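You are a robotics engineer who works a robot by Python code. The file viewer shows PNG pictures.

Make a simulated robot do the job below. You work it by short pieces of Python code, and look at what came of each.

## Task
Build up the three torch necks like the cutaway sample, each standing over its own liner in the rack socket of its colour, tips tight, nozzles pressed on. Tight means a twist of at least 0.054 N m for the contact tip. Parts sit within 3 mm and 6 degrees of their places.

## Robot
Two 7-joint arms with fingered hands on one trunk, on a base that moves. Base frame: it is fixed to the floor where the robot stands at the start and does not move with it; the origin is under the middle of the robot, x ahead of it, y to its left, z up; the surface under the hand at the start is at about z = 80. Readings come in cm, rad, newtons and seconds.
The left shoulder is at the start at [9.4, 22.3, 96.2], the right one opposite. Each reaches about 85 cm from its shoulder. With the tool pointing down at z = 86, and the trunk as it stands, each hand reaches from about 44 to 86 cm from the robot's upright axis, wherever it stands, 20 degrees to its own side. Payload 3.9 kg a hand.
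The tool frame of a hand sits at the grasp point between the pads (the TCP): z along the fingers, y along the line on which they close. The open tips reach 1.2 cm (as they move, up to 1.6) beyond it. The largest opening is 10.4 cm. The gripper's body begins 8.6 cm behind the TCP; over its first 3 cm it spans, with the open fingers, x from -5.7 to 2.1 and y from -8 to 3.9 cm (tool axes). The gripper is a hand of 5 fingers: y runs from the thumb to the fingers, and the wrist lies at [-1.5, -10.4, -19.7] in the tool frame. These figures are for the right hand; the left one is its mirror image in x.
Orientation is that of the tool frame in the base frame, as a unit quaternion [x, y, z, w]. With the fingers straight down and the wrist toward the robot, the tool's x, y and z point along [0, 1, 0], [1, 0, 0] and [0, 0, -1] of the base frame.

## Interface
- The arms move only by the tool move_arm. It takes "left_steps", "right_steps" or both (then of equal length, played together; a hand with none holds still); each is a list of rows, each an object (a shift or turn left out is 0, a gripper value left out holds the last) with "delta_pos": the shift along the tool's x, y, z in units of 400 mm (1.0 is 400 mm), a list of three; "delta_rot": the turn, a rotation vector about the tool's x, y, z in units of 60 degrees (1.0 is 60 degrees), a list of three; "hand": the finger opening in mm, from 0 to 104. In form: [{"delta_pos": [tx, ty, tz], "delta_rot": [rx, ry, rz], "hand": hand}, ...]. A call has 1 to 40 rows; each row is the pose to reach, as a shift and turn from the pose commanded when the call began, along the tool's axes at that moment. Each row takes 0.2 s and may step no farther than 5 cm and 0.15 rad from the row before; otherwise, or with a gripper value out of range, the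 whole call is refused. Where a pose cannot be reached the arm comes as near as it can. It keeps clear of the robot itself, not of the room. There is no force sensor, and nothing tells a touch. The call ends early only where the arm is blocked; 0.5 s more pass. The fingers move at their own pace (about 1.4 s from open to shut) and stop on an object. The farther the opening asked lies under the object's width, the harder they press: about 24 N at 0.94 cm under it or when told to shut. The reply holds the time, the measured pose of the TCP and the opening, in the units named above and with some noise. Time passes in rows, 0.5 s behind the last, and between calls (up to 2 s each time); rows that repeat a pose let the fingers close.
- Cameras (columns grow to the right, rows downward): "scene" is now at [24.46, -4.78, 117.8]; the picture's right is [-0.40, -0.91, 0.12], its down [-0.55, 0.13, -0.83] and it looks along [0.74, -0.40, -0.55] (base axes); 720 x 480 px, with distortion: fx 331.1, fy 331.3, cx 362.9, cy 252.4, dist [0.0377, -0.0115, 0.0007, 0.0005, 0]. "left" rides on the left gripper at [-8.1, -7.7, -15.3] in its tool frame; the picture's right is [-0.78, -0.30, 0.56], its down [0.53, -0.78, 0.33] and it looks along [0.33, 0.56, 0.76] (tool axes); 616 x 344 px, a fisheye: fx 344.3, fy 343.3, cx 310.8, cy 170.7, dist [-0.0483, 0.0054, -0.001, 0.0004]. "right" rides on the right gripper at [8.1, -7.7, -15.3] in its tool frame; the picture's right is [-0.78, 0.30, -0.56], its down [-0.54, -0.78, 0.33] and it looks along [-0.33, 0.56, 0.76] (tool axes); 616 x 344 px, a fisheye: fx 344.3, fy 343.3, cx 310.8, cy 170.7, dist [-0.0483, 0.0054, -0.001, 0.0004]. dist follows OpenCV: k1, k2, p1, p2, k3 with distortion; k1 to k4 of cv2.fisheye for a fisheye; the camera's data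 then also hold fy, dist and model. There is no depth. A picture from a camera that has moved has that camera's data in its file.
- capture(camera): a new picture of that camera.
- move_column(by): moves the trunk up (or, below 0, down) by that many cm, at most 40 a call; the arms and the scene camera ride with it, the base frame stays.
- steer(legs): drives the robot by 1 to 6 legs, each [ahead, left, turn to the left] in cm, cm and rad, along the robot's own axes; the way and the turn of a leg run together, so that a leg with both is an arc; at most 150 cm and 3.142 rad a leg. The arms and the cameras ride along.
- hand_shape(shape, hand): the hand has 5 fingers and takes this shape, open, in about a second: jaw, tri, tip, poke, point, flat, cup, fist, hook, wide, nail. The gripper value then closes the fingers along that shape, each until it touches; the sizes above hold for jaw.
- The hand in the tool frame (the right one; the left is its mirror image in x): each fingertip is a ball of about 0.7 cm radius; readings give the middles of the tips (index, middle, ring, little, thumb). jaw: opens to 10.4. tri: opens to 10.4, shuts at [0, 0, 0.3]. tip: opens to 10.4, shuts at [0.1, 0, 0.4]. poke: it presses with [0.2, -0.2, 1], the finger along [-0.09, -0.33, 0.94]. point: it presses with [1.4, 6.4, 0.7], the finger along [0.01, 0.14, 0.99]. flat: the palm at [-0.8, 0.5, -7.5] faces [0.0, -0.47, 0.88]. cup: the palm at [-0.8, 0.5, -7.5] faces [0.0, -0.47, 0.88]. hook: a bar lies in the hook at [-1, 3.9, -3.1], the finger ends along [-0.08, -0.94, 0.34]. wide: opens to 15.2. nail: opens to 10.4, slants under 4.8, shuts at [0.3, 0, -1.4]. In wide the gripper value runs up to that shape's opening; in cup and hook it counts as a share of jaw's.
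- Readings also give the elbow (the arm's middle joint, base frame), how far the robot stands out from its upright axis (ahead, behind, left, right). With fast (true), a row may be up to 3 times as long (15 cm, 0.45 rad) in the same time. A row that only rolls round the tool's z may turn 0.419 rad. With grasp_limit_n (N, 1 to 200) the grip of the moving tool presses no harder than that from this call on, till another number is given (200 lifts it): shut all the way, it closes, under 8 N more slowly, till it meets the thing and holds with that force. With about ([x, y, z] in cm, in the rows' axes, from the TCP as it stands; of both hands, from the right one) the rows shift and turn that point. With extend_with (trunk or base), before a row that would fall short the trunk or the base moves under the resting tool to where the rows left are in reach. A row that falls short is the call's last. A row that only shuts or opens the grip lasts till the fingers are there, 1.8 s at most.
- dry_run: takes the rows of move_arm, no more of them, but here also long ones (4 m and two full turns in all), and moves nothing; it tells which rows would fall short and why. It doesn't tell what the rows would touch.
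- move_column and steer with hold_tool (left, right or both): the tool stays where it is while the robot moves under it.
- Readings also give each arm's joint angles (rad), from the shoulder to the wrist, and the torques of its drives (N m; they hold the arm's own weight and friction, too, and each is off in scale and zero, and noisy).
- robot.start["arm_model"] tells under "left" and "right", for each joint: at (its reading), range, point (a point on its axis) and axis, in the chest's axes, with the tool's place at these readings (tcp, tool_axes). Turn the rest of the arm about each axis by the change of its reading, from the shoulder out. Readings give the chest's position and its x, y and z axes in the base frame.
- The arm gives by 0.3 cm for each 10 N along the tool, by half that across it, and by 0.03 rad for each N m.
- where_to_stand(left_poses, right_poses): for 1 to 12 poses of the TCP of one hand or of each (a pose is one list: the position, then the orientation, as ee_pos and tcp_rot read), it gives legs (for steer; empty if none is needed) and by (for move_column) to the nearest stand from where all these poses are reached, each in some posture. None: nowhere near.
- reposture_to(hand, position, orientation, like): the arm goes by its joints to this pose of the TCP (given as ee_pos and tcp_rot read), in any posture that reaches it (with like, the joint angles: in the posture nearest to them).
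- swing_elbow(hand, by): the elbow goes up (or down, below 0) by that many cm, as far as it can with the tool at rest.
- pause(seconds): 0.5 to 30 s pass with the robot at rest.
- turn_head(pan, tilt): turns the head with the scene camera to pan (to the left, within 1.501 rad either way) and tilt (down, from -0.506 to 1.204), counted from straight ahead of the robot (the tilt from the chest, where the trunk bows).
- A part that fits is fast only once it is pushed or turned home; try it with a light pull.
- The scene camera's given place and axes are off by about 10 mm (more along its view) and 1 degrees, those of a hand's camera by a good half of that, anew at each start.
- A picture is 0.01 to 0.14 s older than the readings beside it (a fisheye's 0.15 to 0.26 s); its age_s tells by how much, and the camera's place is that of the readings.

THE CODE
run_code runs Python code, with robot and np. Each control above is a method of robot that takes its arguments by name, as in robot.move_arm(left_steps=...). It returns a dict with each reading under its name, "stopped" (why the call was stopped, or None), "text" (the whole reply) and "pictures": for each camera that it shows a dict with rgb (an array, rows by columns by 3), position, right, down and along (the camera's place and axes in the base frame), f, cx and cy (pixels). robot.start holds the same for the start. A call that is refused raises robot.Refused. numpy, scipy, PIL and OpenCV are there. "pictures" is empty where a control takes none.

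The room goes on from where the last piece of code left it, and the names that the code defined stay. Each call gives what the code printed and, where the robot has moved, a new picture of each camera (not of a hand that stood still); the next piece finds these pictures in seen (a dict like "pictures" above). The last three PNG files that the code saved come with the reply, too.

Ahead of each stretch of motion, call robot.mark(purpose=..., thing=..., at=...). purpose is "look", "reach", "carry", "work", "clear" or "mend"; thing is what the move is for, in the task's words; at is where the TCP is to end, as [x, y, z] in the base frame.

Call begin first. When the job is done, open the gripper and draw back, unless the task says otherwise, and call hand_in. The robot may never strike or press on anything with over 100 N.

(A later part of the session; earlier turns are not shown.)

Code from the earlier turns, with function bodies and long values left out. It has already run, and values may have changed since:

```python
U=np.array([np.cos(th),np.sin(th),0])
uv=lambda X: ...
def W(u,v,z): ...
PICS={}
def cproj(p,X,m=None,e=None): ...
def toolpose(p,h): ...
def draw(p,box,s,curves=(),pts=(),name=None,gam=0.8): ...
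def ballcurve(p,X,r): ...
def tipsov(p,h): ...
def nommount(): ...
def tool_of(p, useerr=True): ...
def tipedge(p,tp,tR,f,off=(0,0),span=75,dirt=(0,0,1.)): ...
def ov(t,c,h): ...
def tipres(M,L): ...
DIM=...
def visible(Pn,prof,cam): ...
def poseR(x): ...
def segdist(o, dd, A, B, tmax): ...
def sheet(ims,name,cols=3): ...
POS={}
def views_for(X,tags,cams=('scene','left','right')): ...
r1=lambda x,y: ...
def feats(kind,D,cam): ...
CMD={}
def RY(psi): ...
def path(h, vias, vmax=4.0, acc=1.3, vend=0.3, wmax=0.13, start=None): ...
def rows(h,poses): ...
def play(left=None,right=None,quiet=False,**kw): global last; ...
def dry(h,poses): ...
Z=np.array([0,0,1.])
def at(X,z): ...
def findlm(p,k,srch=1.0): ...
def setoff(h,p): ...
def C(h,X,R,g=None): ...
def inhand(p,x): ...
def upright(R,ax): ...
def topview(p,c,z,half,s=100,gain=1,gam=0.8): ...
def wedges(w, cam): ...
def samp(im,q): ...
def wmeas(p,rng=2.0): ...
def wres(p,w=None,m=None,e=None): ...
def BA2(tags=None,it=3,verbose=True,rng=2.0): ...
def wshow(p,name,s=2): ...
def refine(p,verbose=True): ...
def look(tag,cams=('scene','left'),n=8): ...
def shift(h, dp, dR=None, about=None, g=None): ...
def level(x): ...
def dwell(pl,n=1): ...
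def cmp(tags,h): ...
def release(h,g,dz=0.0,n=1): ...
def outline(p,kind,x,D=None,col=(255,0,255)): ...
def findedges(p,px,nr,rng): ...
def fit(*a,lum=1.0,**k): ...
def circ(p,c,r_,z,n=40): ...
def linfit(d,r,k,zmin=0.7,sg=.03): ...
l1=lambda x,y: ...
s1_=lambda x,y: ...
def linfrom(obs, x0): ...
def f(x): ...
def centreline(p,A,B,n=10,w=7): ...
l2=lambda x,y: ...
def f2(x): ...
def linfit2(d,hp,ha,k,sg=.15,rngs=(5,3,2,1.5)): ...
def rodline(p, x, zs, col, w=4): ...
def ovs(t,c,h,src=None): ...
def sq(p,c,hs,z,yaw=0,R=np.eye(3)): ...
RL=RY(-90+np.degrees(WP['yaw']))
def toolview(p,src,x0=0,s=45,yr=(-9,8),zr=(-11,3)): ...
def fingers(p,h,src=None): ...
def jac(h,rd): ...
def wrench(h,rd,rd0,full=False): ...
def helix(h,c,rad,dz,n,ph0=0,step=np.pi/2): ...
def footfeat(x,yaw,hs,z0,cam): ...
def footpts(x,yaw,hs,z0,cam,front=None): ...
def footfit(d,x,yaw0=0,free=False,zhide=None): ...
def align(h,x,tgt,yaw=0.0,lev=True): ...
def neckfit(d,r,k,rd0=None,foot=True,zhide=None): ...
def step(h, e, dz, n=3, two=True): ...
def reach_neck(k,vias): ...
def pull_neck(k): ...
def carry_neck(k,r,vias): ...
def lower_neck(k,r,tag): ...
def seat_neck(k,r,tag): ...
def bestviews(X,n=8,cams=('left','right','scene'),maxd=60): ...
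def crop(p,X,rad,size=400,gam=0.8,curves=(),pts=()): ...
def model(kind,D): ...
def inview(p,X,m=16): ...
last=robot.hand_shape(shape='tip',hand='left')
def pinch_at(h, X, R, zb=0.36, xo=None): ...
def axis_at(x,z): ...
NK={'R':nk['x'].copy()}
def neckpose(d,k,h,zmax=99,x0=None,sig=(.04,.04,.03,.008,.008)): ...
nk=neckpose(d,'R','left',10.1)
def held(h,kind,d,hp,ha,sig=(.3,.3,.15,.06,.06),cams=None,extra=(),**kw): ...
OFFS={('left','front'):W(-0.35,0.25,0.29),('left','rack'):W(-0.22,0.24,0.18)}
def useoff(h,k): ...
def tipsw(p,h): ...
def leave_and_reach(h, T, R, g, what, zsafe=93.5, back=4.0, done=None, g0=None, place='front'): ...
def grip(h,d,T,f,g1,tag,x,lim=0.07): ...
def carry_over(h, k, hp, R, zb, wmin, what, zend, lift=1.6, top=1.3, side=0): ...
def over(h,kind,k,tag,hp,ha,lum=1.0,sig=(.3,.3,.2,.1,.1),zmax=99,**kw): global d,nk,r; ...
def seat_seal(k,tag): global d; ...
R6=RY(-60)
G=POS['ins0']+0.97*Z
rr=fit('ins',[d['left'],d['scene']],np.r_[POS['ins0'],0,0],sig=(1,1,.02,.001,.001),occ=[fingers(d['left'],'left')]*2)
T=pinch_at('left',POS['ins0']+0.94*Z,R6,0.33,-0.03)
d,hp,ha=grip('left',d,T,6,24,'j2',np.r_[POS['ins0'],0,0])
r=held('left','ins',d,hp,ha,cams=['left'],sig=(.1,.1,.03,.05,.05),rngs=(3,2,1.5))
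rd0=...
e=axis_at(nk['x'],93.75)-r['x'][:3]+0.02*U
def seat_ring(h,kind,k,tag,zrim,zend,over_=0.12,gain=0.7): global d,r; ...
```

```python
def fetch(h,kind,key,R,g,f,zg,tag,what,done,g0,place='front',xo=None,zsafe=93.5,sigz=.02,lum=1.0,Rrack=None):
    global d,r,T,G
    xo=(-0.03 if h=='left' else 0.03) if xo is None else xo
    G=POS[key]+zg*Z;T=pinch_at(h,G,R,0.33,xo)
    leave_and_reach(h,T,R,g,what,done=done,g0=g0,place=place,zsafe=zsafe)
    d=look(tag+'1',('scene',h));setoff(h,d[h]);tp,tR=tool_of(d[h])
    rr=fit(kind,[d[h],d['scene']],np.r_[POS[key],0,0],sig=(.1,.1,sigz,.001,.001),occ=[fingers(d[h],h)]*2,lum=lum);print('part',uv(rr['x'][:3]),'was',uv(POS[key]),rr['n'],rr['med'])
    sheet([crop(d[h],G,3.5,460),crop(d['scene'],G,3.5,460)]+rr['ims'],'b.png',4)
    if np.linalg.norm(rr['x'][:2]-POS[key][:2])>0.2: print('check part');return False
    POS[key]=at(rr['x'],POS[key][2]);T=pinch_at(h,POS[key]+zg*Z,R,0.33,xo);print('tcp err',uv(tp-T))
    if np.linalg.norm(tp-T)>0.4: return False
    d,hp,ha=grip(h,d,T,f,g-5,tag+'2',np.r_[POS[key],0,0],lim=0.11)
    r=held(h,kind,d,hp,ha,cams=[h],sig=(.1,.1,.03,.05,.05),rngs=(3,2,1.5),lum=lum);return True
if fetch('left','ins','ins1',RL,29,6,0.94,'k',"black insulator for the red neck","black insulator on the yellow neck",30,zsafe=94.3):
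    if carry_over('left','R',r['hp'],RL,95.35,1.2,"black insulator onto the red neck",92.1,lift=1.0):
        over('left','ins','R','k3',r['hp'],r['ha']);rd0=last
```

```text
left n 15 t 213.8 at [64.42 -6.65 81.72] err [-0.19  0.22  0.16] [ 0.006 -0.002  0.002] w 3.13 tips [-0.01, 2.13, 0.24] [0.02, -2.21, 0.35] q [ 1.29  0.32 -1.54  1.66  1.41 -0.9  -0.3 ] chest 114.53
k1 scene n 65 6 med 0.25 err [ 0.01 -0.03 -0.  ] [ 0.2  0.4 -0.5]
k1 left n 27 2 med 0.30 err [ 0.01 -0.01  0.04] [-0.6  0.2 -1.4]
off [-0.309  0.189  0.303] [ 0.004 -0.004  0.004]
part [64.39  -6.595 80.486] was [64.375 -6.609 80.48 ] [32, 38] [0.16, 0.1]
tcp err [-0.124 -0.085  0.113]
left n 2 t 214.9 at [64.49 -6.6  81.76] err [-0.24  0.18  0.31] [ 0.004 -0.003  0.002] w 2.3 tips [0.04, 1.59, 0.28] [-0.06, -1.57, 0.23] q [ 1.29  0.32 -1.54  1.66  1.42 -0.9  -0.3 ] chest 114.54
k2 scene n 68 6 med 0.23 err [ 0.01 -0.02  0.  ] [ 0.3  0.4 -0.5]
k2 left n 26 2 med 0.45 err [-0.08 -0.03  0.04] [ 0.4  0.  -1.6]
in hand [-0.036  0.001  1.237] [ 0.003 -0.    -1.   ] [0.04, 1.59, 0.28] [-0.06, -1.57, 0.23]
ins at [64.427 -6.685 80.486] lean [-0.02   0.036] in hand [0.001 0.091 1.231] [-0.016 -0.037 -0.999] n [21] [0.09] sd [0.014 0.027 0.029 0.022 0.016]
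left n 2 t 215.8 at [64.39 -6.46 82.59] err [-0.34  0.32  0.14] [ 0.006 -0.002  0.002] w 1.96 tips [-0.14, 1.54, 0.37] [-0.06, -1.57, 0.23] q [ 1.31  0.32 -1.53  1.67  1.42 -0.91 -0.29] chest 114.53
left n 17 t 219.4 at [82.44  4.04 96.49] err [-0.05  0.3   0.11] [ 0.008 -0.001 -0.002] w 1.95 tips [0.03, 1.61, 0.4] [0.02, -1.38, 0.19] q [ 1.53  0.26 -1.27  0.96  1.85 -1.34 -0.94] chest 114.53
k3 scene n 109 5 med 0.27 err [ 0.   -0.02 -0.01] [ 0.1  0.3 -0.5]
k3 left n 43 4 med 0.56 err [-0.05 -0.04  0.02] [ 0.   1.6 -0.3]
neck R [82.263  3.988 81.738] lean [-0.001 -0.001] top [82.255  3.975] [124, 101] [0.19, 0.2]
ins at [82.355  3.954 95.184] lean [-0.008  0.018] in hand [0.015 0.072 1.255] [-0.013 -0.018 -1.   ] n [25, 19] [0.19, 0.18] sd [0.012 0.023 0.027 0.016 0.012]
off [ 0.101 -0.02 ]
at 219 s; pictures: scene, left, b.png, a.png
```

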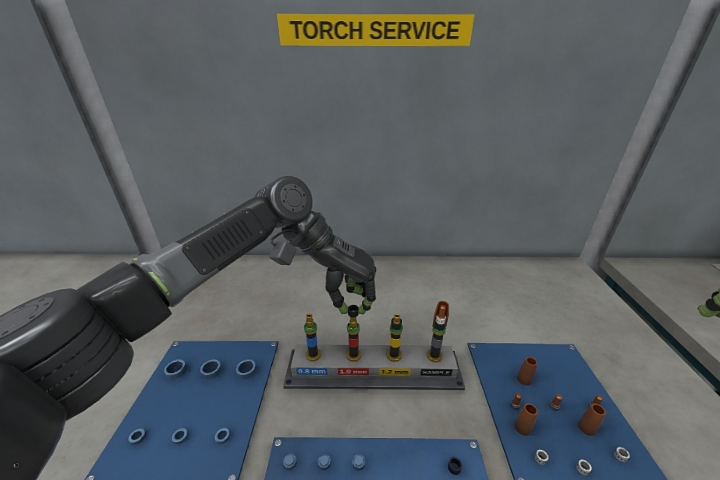

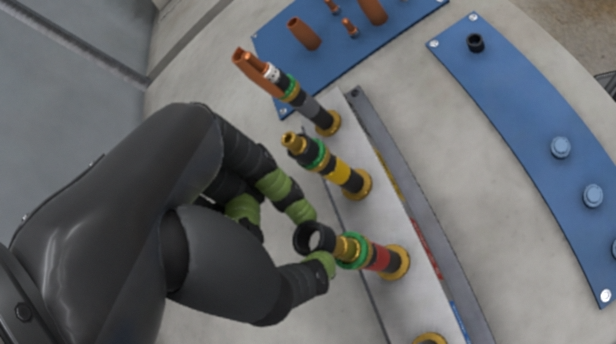

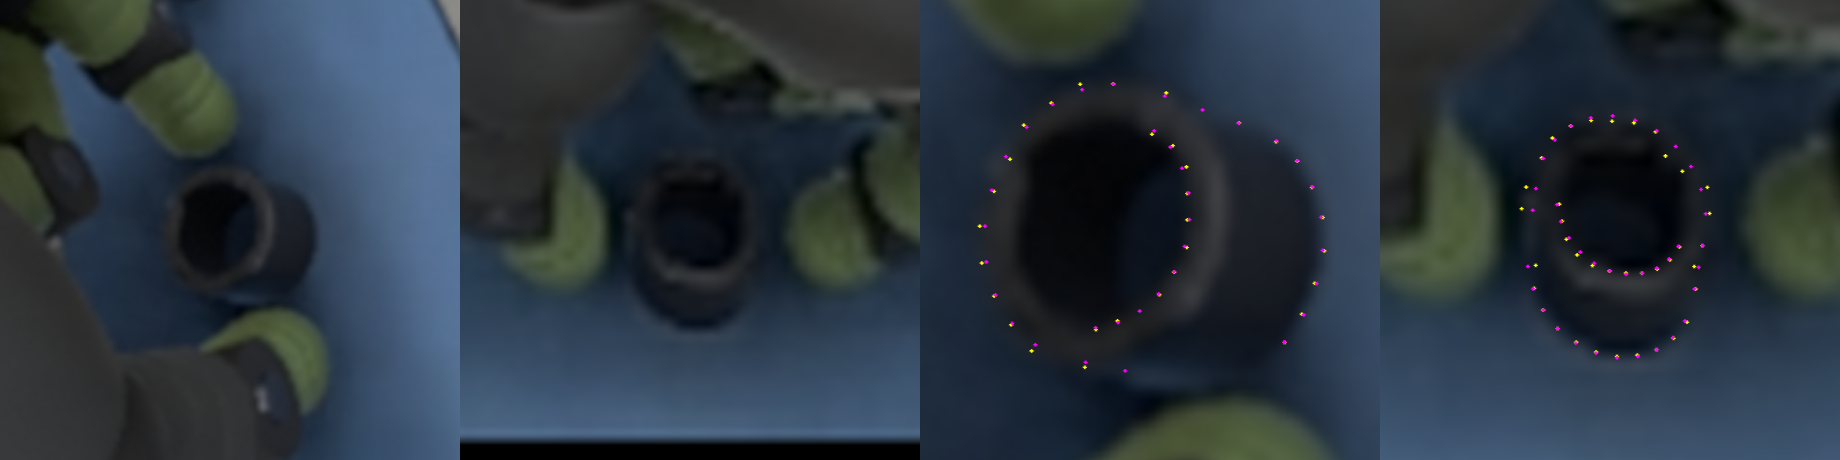

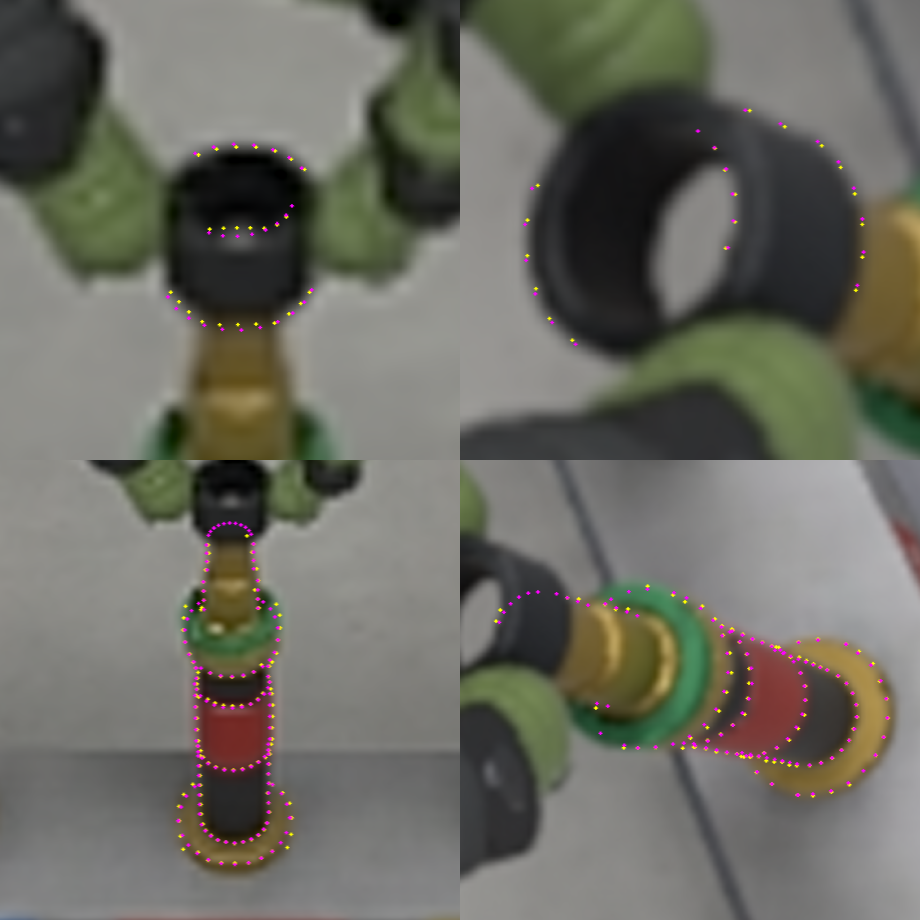

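```python
def thread_ins(k,tag):
    NK[k]=nk['x'].copy();e=axis_at(nk['x'],93.75)-r['x'][:3]
    play(left=dwell([shift('left',at(e,0)*0.8-0.12*Z)]+path('left',[shift('left',e)],vmax=0.6,vend=0.15,acc=0.6,start=shift('left',at(e,0)-0.12*Z)[:2]),3))
    over('left','ins',k,tag+'4',r['hp'],r['ha'],sig=(.15,.15,.1,.03,.03),zmax=9.9,rngs=(3,2,1.5));F=wrench('left',last,rd0);print(F)
    if np.linalg.norm(r['off'])<0.12 and F[2]>-3 and r['x'][2]<93.95: seat_ring('left','ins',k,tag+'5',93.46,92.1,0.08)
thread_ins('R','k')
```

```text
left n 7 t 220.9 at [82.21  4.17 94.97] err [-0.18  0.41  0.02] [ 0.007  0.001 -0.002] w 1.95 tips [0.03, 1.61, 0.4] [0.02, -1.38, 0.19] q [ 1.51  0.27 -1.27  0.97  1.83 -1.33 -0.94] chest 114.53
k4 scene n 109 5 med 0.25 err [-0.   -0.01 -0.01] [ 0.   0.3 -0.5]
k4 left n 46 4 med 0.54 err [-0.03 -0.05  0.03] [-0.7  1.7  1. ]
neck R [82.282  3.979 81.735] lean [-0.005 -0.   ] top [82.222  3.976] [99, 94] [0.11, 0.25]
ins at [82.176  4.04  93.757] lean [ 0.003 -0.022] in hand [0.02  0.056 1.279] [-0.002  0.021 -1.   ] n [24, 20] [0.15, 0.18] sd [0.011 0.023 0.028 0.013 0.011]
off [-0.05   0.064]
[0.03  0.531 1.005]
left n 4 t 221.8 at [82.31  4.01 94.64] err [-0.11  0.3   0.37] [ 0.008 -0.001 -0.002] w 1.95 tips [0.03, 1.61, 0.4] [0.02, -1.38, 0.19] q [ 1.5   0.27 -1.27  0.97  1.83 -1.32 -0.95] chest 114.52
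k5a scene n 109 5 med 0.27 err [-0.   -0.01 -0.01] [ 0.1  0.3 -0.5]
k5a left n 44 3 med 0.47 err [ 0.02 -0.03  0.25] [-0.6  2.1 -1.4]
ins at [82.259  3.994 93.299] lean [ 0.096 -0.022] in hand [0.007 0.083 1.377] [ 0.09   0.022 -0.996] n [25, 19] [0.35, 0.17] sd [0.014 0.025 0.03  0.015 0.011]
F [ 0.105 -0.249  0.096]
at 222 s; pictures: scene, left, a.png
```

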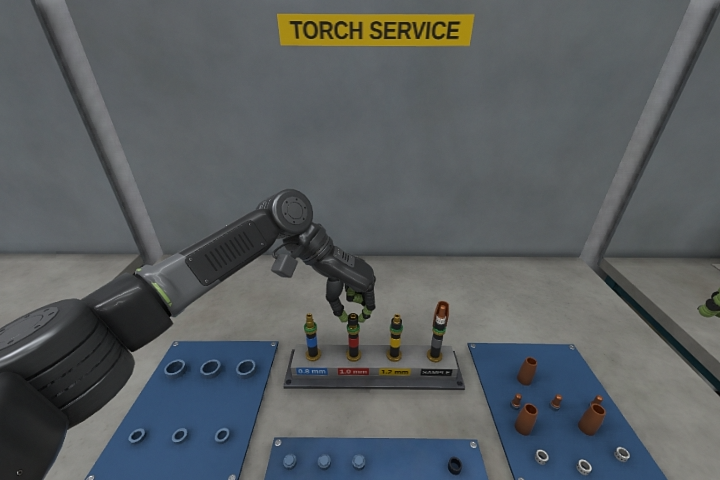

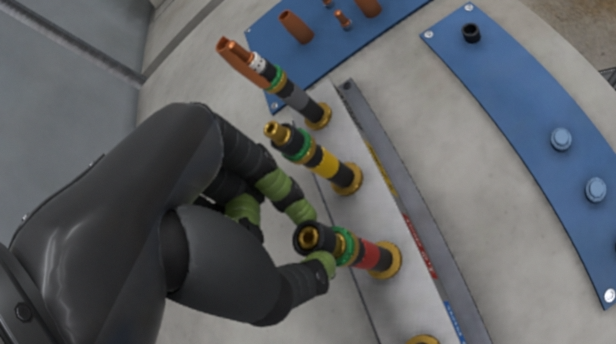

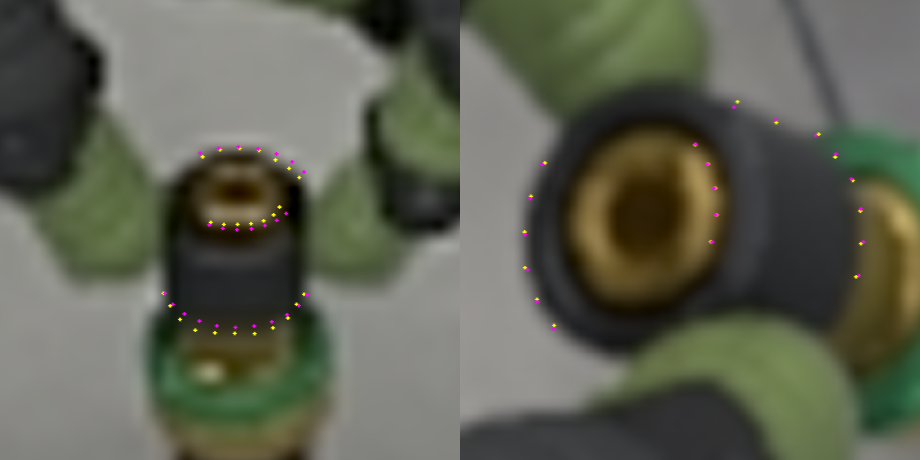

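```python
play(left=dwell(path('left',[shift('left',(92.1-0.1-93.27)*Z)],vmax=0.5,vend=0.15,acc=0.6),2))
d=look('k5b');F=wrench('left',last,rd0);r=held('left','ins',d,np.array([0.02,0.056,1.279]),np.array([0,0,-1.]),sig=(.1,.1,.15,.02,.02),rngs=(3,2,1.5));print('F',F);sheet(r['ims'],'a.png',2)
```

```text
left n 5 t 223.0 at [82.39  3.94 93.38] err [-0.03  0.23  0.38] [ 0.006 -0.001 -0.002] w 1.98 tips [-0.03, 1.63, 0.28] [-0.05, -1.45, 0.15] q [ 1.48  0.27 -1.27  0.96  1.82 -1.31 -0.96] chest 114.53
k5b scene n 110 4 med 0.26 err [-0.01 -0.02  0.  ] [ 0.   0.4 -0.4]
k5b left n 45 2 med 0.33 err [-0.05 -0.01 -0.1 ] [ 0.8 -0.8 -2.3]
ins at [82.292  3.936 92.206] lean [0.004 0.018] in hand [0.067 0.084 1.201] [-0.    -0.016 -1.   ] n [25, 16] [0.18, 0.21] sd [0.012 0.024 0.031 0.012 0.009]
F [-0.574 -0.455 -3.315]
at 223 s; pictures: scene, left, a.png
```

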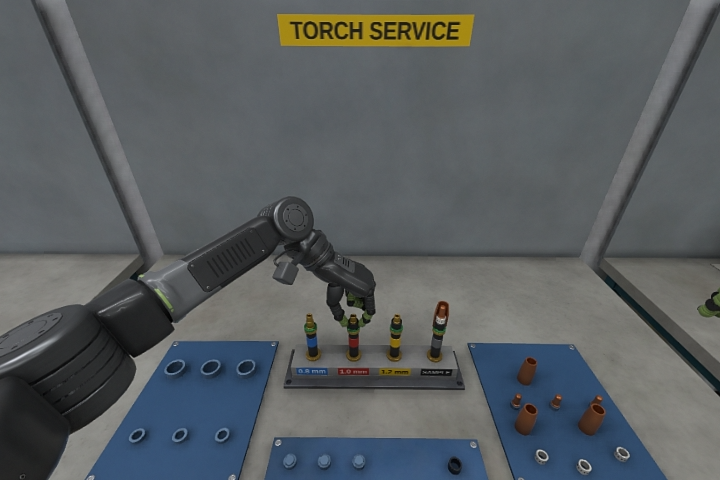

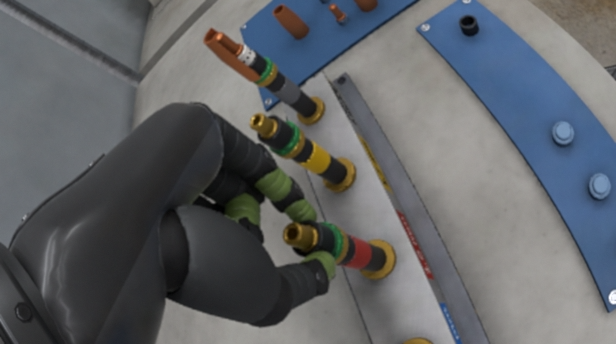

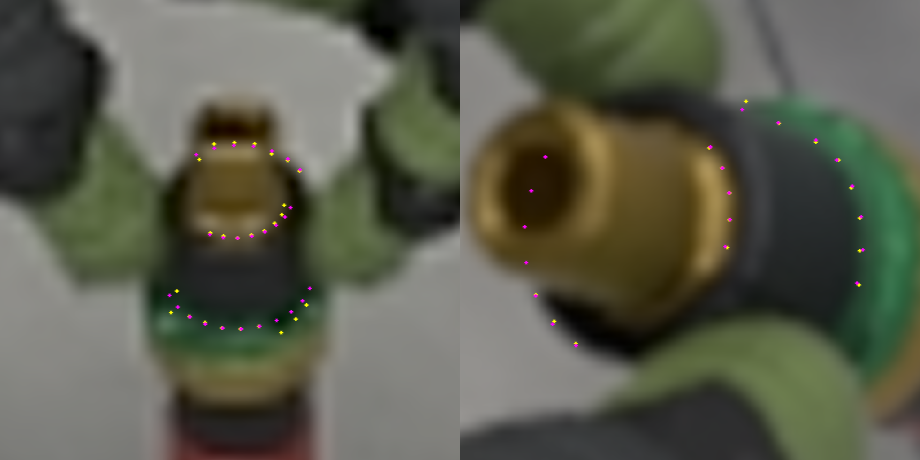

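```python
OFFS['left','front']=W(-0.28,0.21,0.27);OFFS['left','rack']=W(-0.15,0.3,0.18)
if fetch('left','ins','ins2',RL,29,6,0.94,'l',"black insulator for the blue neck","black insulator on the red neck",30,zsafe=94.3):
    if carry_over('left','B',r['hp'],RL,95.35,1.2,"black insulator onto the blue neck",92.1,lift=1.0):
        over('left','ins','B','l3',r['hp'],r['ha']);rd0=last
```

```text
left n 17 t 228.4 at [ 64.02 -12.22  81.79] err [-0.12  0.24  0.31] [-0.001 -0.001 -0.002] w 2.75 tips [0.01, 2.13, 0.37] [0.03, -2.0, 0.37] q [ 1.31  0.16 -1.56  1.54  1.41 -0.89 -0.26] chest 114.48
l1 scene n 62 5 med 0.26 err [ 0.   -0.03  0.  ] [ 0.3  0.4 -0.4]
l1 left n 24 2 med 0.31 err [-0.01 -0.11  0.06] [ 1.   0.6 -0.9]
off [-0.245  0.181  0.262] [ 0.     0.001 -0.005]
part [ 63.827 -12.24   80.478] was [ 63.826 -12.245  80.48 ] [28, 32] [0.15, 0.11]
tcp err [ 0.034 -0.035 -0.008]
left n 1 t 229.1 at [ 63.93 -12.23  81.96] err [-0.21  0.23  0.48] [-0.003 -0.001 -0.002] w 1.28 tips [-0.04, 1.67, 0.48] [-0.08, -1.48, 0.34] q [ 1.31  0.16 -1.56  1.54  1.4  -0.88 -0.26] chest 114.48
l2 scene n 63 5 med 0.27 err [ 0.   -0.02  0.  ] [ 0.2  0.4 -0.6]
l2 left n 23 2 med 0.31 err [-0.03 -0.04 -0.04] [ 1.7  0.3 -0.6]
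in hand [-0.066 -0.152  1.294] [-0.004  0.005 -1.   ] [-0.04, 1.67, 0.48] [-0.08, -1.48, 0.34]
ins at [ 63.84  -12.422  80.489] lean [-0.021  0.023] in hand [-0.052  0.03   1.285] [-0.025 -0.018 -1.   ] n [20] [0.12] sd [0.014 0.027 0.028 0.023 0.018]
left n 2 t 230.0 at [ 64.14 -12.11  82.65] err [0.   0.34 0.17] [ 0.005  0.001 -0.002] w 1.26 tips [0.01, 1.48, 0.35] [-0.08, -1.48, 0.34] q [ 1.32  0.16 -1.55  1.54  1.41 -0.9  -0.25] chest 114.47
left n 21 t 234.3 at [82.25 11.86 96.69] err [-0.26  0.19  0.23] [ 0.004  0.003 -0.   ] w 1.36 tips [0.01, 1.48, 0.35] [-0.08, -1.48, 0.34] q [ 1.52  0.44 -1.26  1.03  1.89 -1.4  -1.01] chest 114.46
l3 scene n 107 5 med 0.23 err [ 0.   -0.02 -0.01] [ 0.1  0.4 -0.5]
l3 left n 50 2 med 0.58 err [-0.   -0.07  0.07] [ 0.6  1.8 -0.3]
neck B [82.276 12.005 81.771] lean [-0.004 -0.003] top [82.222 11.962] [123, 97] [0.11, 0.21]
ins at [82.183 11.88  95.338] lean [-0.031  0.   ] in hand [-0.05  -0.026  1.232] [-0.036 -0.003 -0.999] n [25, 20] [0.16, 0.15] sd [0.011 0.021 0.024 0.015 0.012]
off [-0.036 -0.08 ]
at 234 s; pictures: scene, left, b.png, a.png
```

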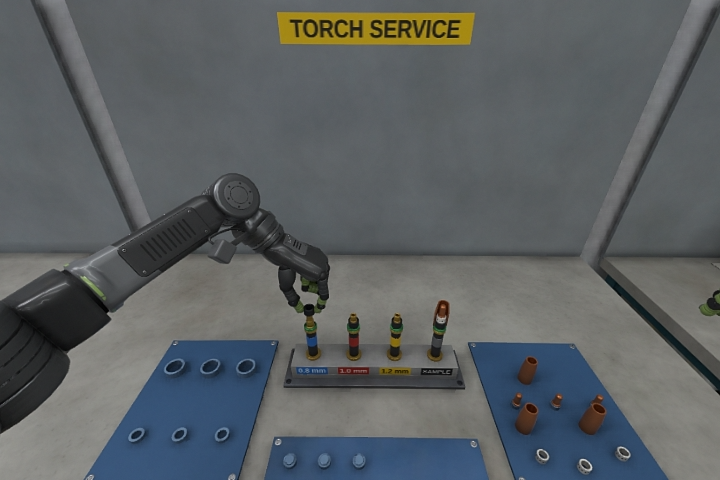

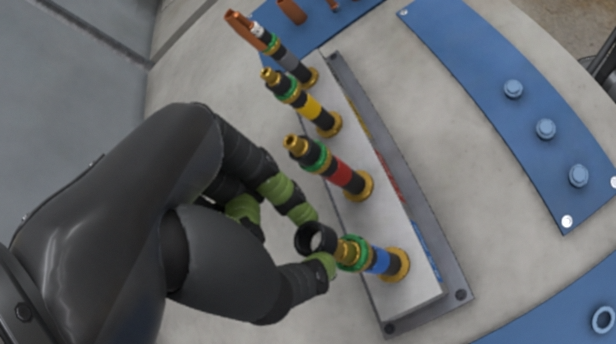

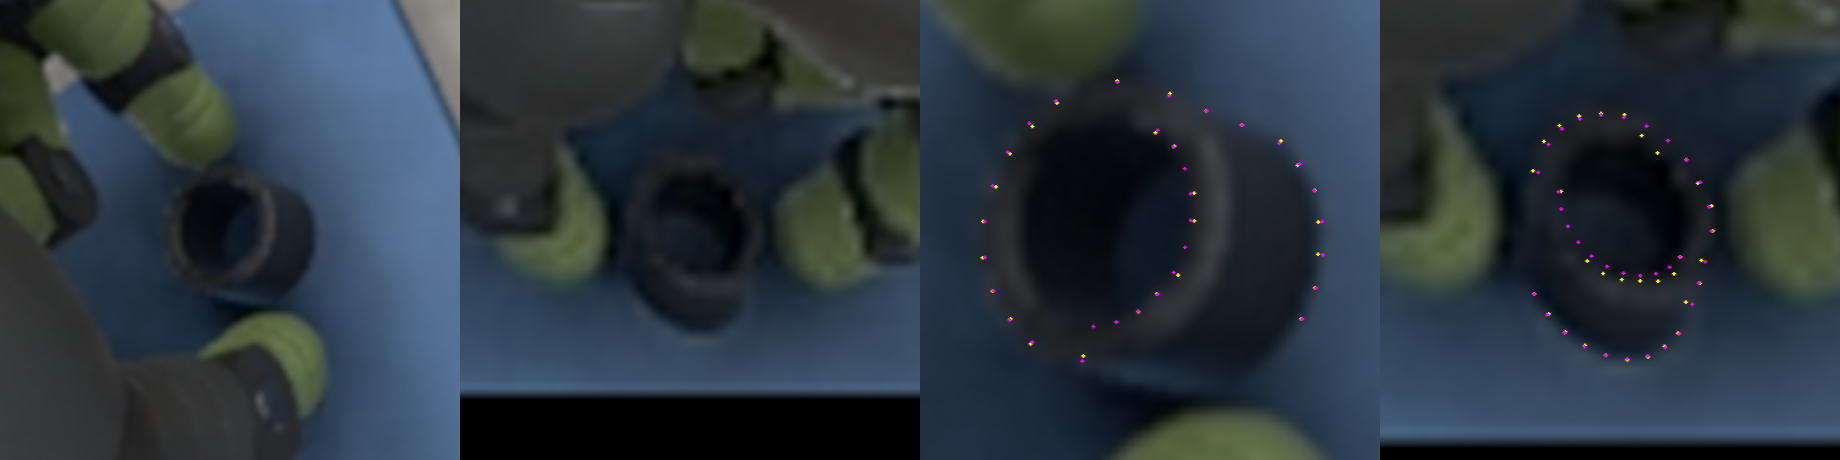

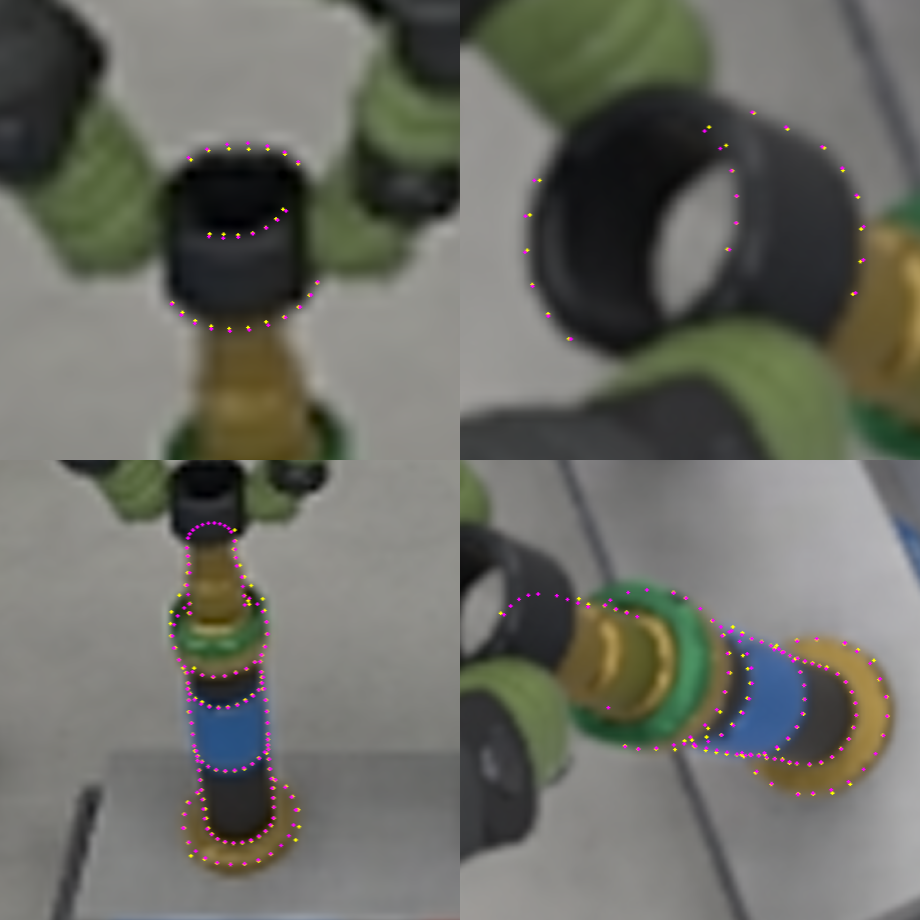

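```python
def seat_ring(h,kind,k,tag,zrim,zend,over_=0.12,gain=0.7):
    global d,r
    e=-gain*r['off'];z=r['x'][2];hp0=r['hp'].copy();ha0=r['ha'].copy()
    play(**{h:dwell([shift(h,e-0.4*(z-zrim)*Z),shift(h,e-(z-zrim+0.05)*Z),shift(h,e-(z-zrim+0.42)*Z)],1)})
    d=look(tag+'a',('scene',h));F=wrench(h,last,rd0);r=held(h,kind,d,hp0,ha0,sig=(.1,.1,.12,.015,.015),rngs=(3,2,1.5));print('F',F);ims=r['ims']
    if r['x'][2]<zrim-0.12 and F[2]>-2.5:
        play(**{h:dwell(path(h,[shift(h,(zend-over_-r['x'][2])*Z)],vmax=0.5,vend=0.15,acc=0.6),2)})
        d=look(tag+'b',('scene',h));F=wrench(h,last,rd0);r=held(h,kind,d,hp0,ha0,sig=(.1,.1,.12,.015,.015),rngs=(3,2,1.5));print('F',F);ims=ims+r['ims']
    sheet(ims,'a.png',2)
thread_ins('B','l')
```

```text
left n 8 t 236.0 at [82.27 12.06 94.97] err [-0.27  0.3   0.1 ] [ 0.004  0.003 -0.   ] w 1.36 tips [0.01, 1.48, 0.35] [-0.08, -1.48, 0.31] q [ 1.5   0.44 -1.26  1.03  1.88 -1.38 -1.03] chest 114.46
l4 scene n 108 5 med 0.26 err [ 0.   -0.01 -0.01] [ 0.   0.4 -0.5]
l4 left n 43 1 med 0.53 err [ 0.02 -0.12 -0.01] [ 1.3  0.6 -0.4]
neck B [82.285 11.997 81.74 ] lean [-0.005  0.001] top [82.224 12.011] [98, 87] [0.1, 0.27]
ins at [82.195 12.089 93.641] lean [ 0.04  -0.031] in hand [-0.109 -0.034  1.28 ] [ 0.036  0.031 -0.999] n [24, 19] [0.27, 0.21] sd [0.013 0.021 0.026 0.014 0.012]
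off [-0.034  0.08 ]
[0.241 0.28  0.525]
left n 4 t 236.9 at [82.39 11.97 94.56] err [-0.18  0.26  0.29] [ 0.004  0.003 -0.   ] w 1.36 tips [0.01, 1.48, 0.35] [-0.08, -1.48, 0.31] q [ 1.49  0.43 -1.26  1.03  1.88 -1.37 -1.03] chest 114.46
l5a scene n 105 6 med 0.25 err [ 0.   -0.02 -0.  ] [ 0.   0.4 -0.4]
l5a left n 39 1 med 0.38 err [ 0.02 -0.1   0.21] [-1.   1.7  0.6]
ins at [82.241 11.952 93.273] lean [ 0.067 -0.044] in hand [-0.124 -0.032  1.333] [ 0.062  0.044 -0.997] n [24, 18] [0.17, 0.24] sd [0.012 0.02  0.027 0.011 0.011]
F [ 0.384  0.036 -0.244]
left n 5 t 238.0 at [82.48 12.01 93.47] err [-0.09  0.31  0.46] [ 0.002  0.001 -0.   ] w 1.31 tips [0.01, 1.48, 0.35] [0.06, -1.5, 0.28] q [ 1.47  0.43 -1.26  1.02  1.87 -1.36 -1.04] chest 114.46
l5b scene n 109 6 med 0.27 err [-0.01 -0.02 -0.01] [ 0.   0.3 -0.3]
l5b left n 37 1 med 0.32 err [-0.15 -0.12  0.07] [ 1.6  2.6 -0.6]
ins at [82.366 11.941 92.158] lean [ 0.014 -0.015] in hand [-0.041  0.001  1.319] [ 0.011  0.015 -1.   ] n [23, 15] [0.2, 0.16] sd [0.013 0.021 0.028 0.011 0.009]
F [-0.175 -0.544 -3.763]
at 238 s; pictures: scene, left, a.png
```

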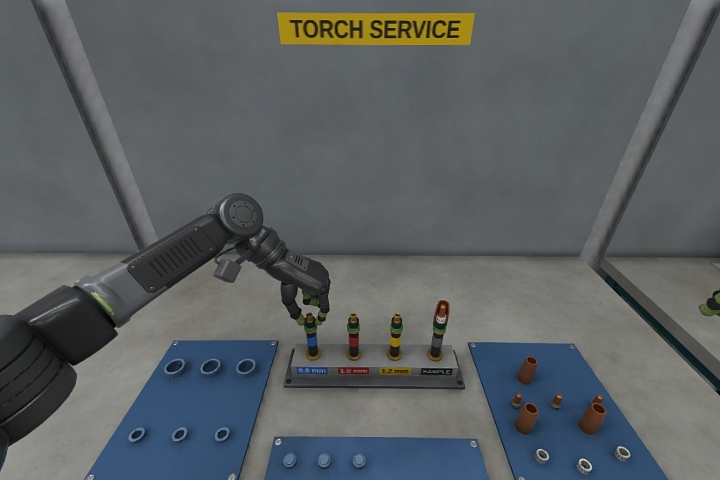

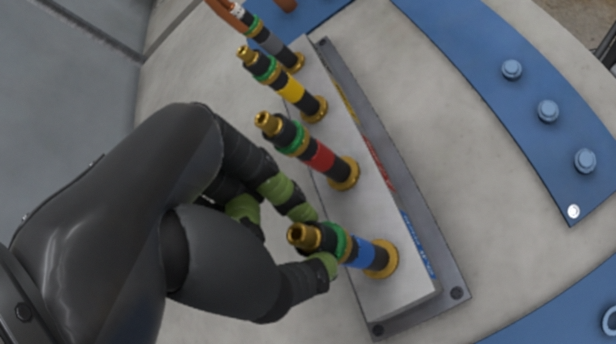

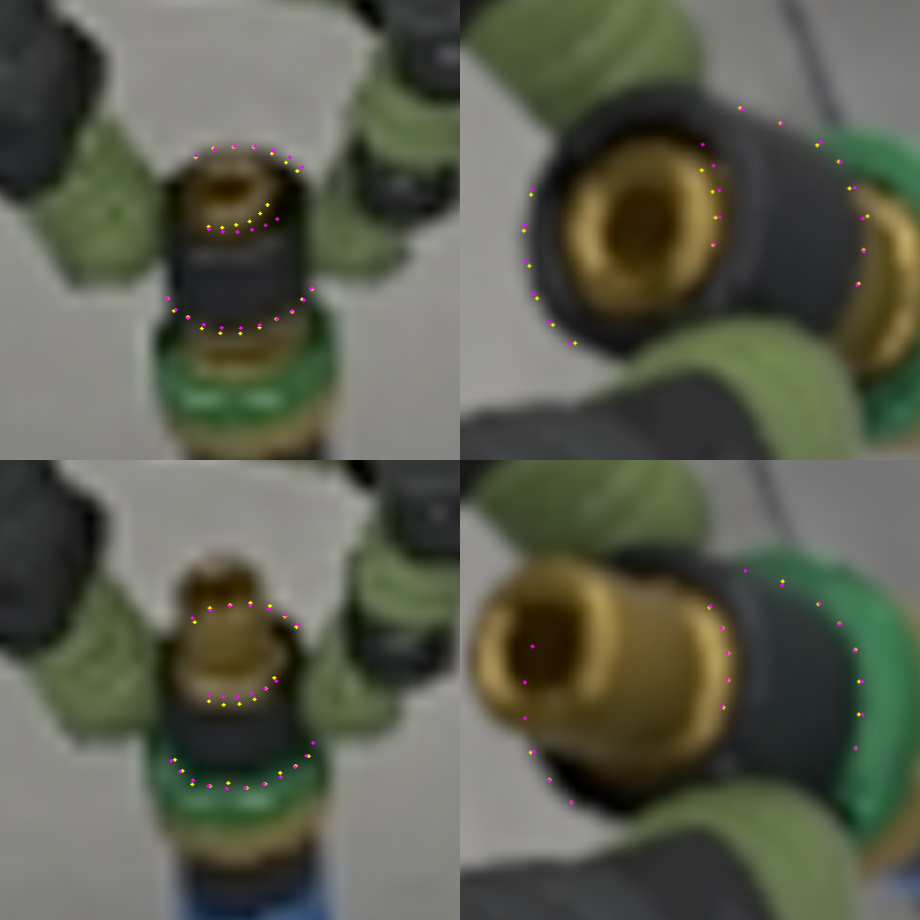

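```python
for t in ['g1','g4','j3','l3','j1']:
    p=PICS[t]['scene'];print(t,p['rd']['left_fingertips'])
def cropT(tag,h,cam,rad=7,size=700,c=(0,0,-4)):
    p=PICS[tag][cam];tp,tR=tool_of(PICS[tag][h]);f=np.array(p['rd'][h+'_fingertips'])
    return crop(p,tp+tR@np.array(c),rad,size,gam=0.6,pts=[(cproj(p,tp+f@tR.T),(255,0,0))])
sheet([cropT('j3','left','scene'),cropT('l3','left','scene'),cropT('j3','left','left',5),cropT('g1','left','left',5)],'a.png',2)
```

```text
g1 [[-0.22, 5.6, 0.34], [1.01, -0.37, -4.25], [2.51, -0.68, -5.65], [3.61, -0.87, -6.24], [0.0, -5.88, 0.19]]
g4 [[0.04, 1.67, 0.36], [0.91, -0.23, -5.88], [2.54, -0.51, -6.52], [3.77, -0.53, -6.91], [-0.03, -1.7, 0.3]]
j3 [[0.01, 1.51, 0.31], [0.79, -0.18, -5.92], [2.48, -0.39, -6.69], [3.74, -0.63, -7.1], [-0.05, -1.57, 0.37]]
l3 [[0.01, 1.48, 0.35], [0.74, -0.14, -5.92], [2.54, -0.47, -6.63], [3.67, -0.5, -7.08], [-0.08, -1.48, 0.34]]
j1 [[0.03, 2.04, 0.37], [0.94, -0.49, -4.66], [2.48, -0.7, -5.54], [3.71, -0.76, -6.27], [-0.01, -2.12, 0.29]]
at 238 s; pictures: a.png
```

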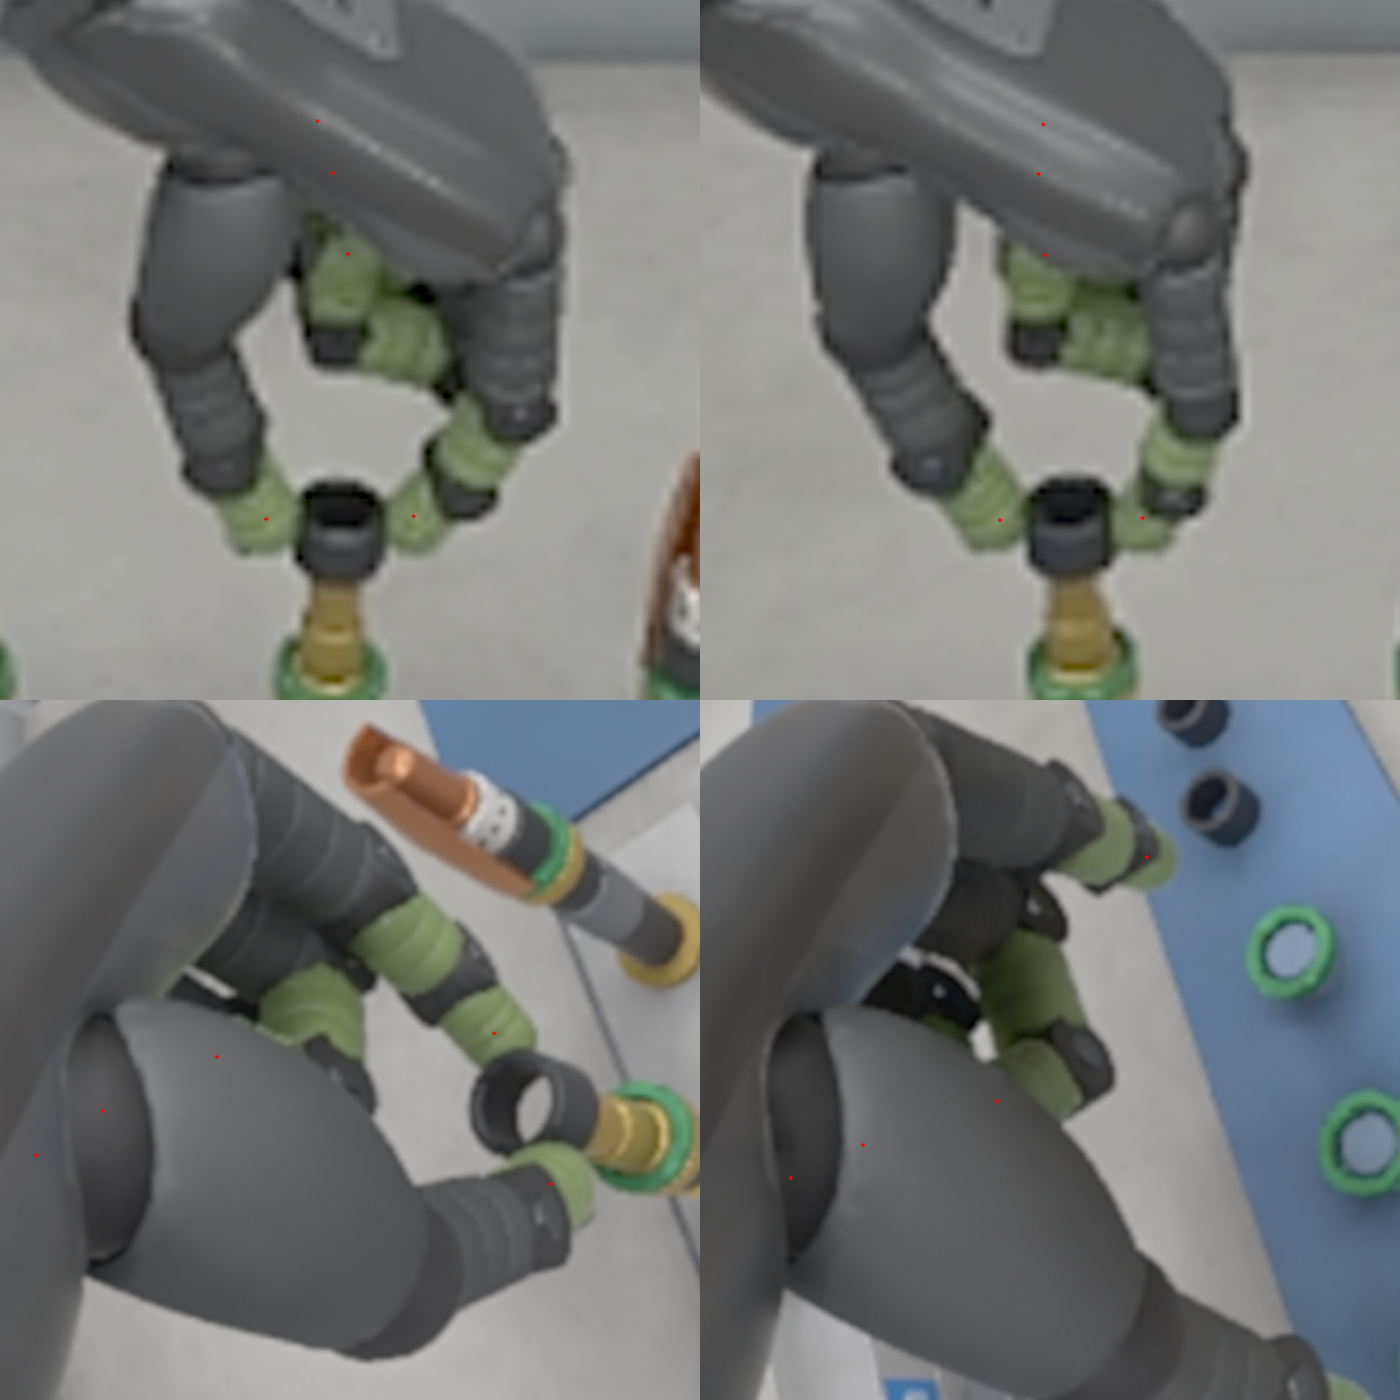

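```python
a=toolview(PICS['j3']['scene'],PICS['j3']['left'],x0=1.0,s=36);b=toolview(PICS['j3']['left'],PICS['j3']['left'],x0=1.0,s=36)
c=toolview(PICS['g2']['left'],PICS['g2']['left'],x0=1.1,s=36);e_=toolview(PICS['g1']['left'],PICS['g1']['left'],x0=1.1,s=36)
sheet([a,b,c,e_],'a.png',2)
ims=[]
for k in ['dif0','dif1','dif2','tip0','tip1','tip2','noz0','noz1','noz2']:
    X=at(POS[k],80.46);kind=k[:3]
    vs=[PICS[t]['left'] for t in ['j3','i5','j1','k1','l1','e3','a5']]+[PICS['s1']['scene'],PICS['l5b']['scene']]
    vs=[p for p in vs if inview(p,X+0.5*DIM[kind]['h']*Z,12)]
    print(k,len(vs))
```

```text
dif0 6
dif1 4
dif2 2
tip0 7
tip1 6
tip2 5
noz0 6
noz1 8
noz2 3
at 238 s; pictures: a.png
```

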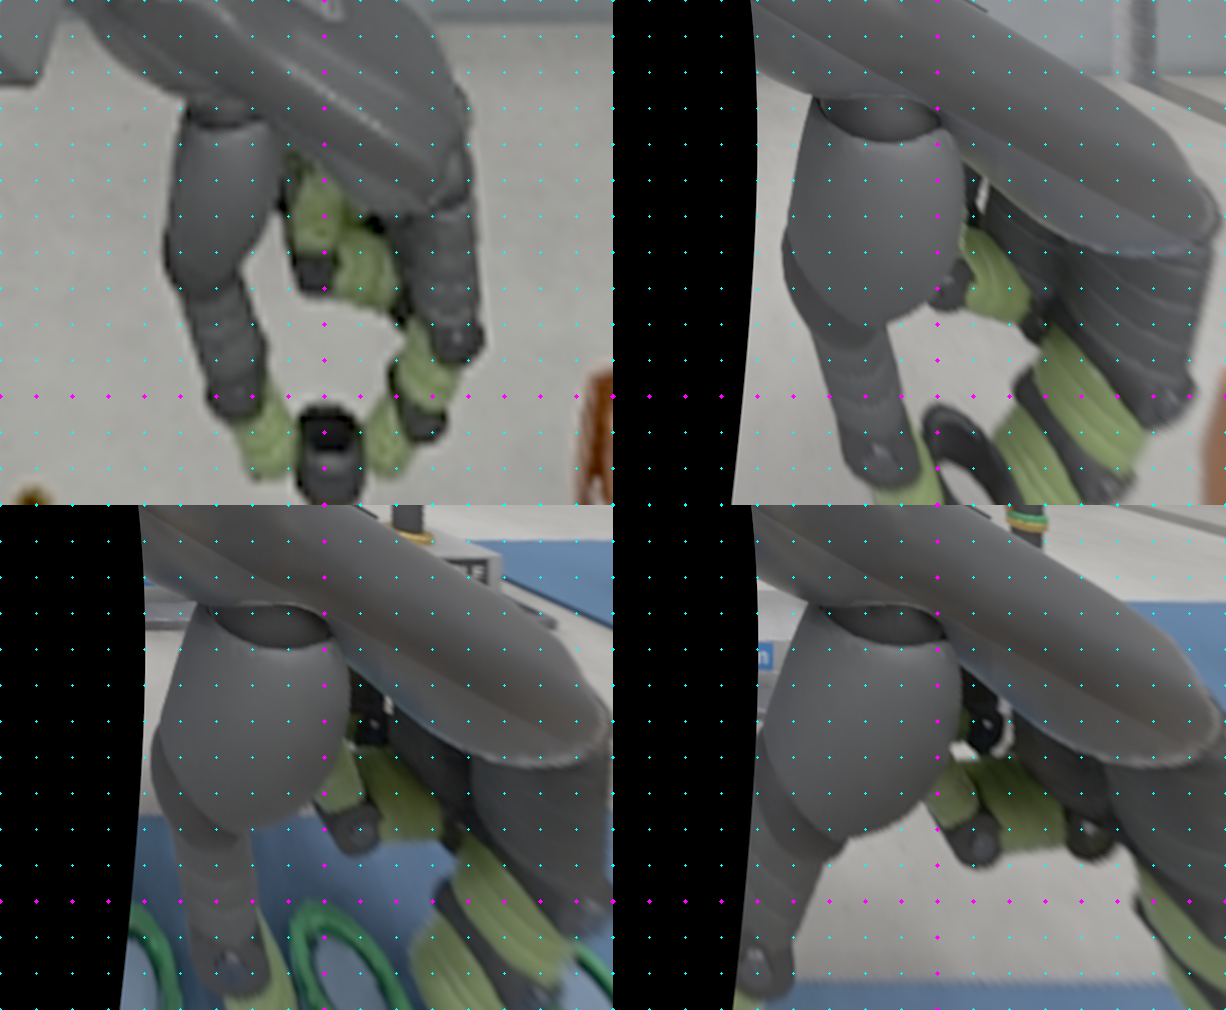

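```python
print(uv(CMD['right'][0]),last['right_joint angles'],[j['range'] for j in robot.start['arm_model']['right']['joints']] if 'joints' in robot.start['arm_model']['right'] else robot.start['arm_model']['right'].keys())
```

```text
[ 61.973 -39.162 110.129] [0.539, 1.405, 0.213, 2.084, 1.449, -1.686, 0.475] dict_keys(['at', 'range', 'point', 'axis', 'slides', 'tcp', 'tool_axes'])
at 238 s; pictures: none, as the robot has not moved
```

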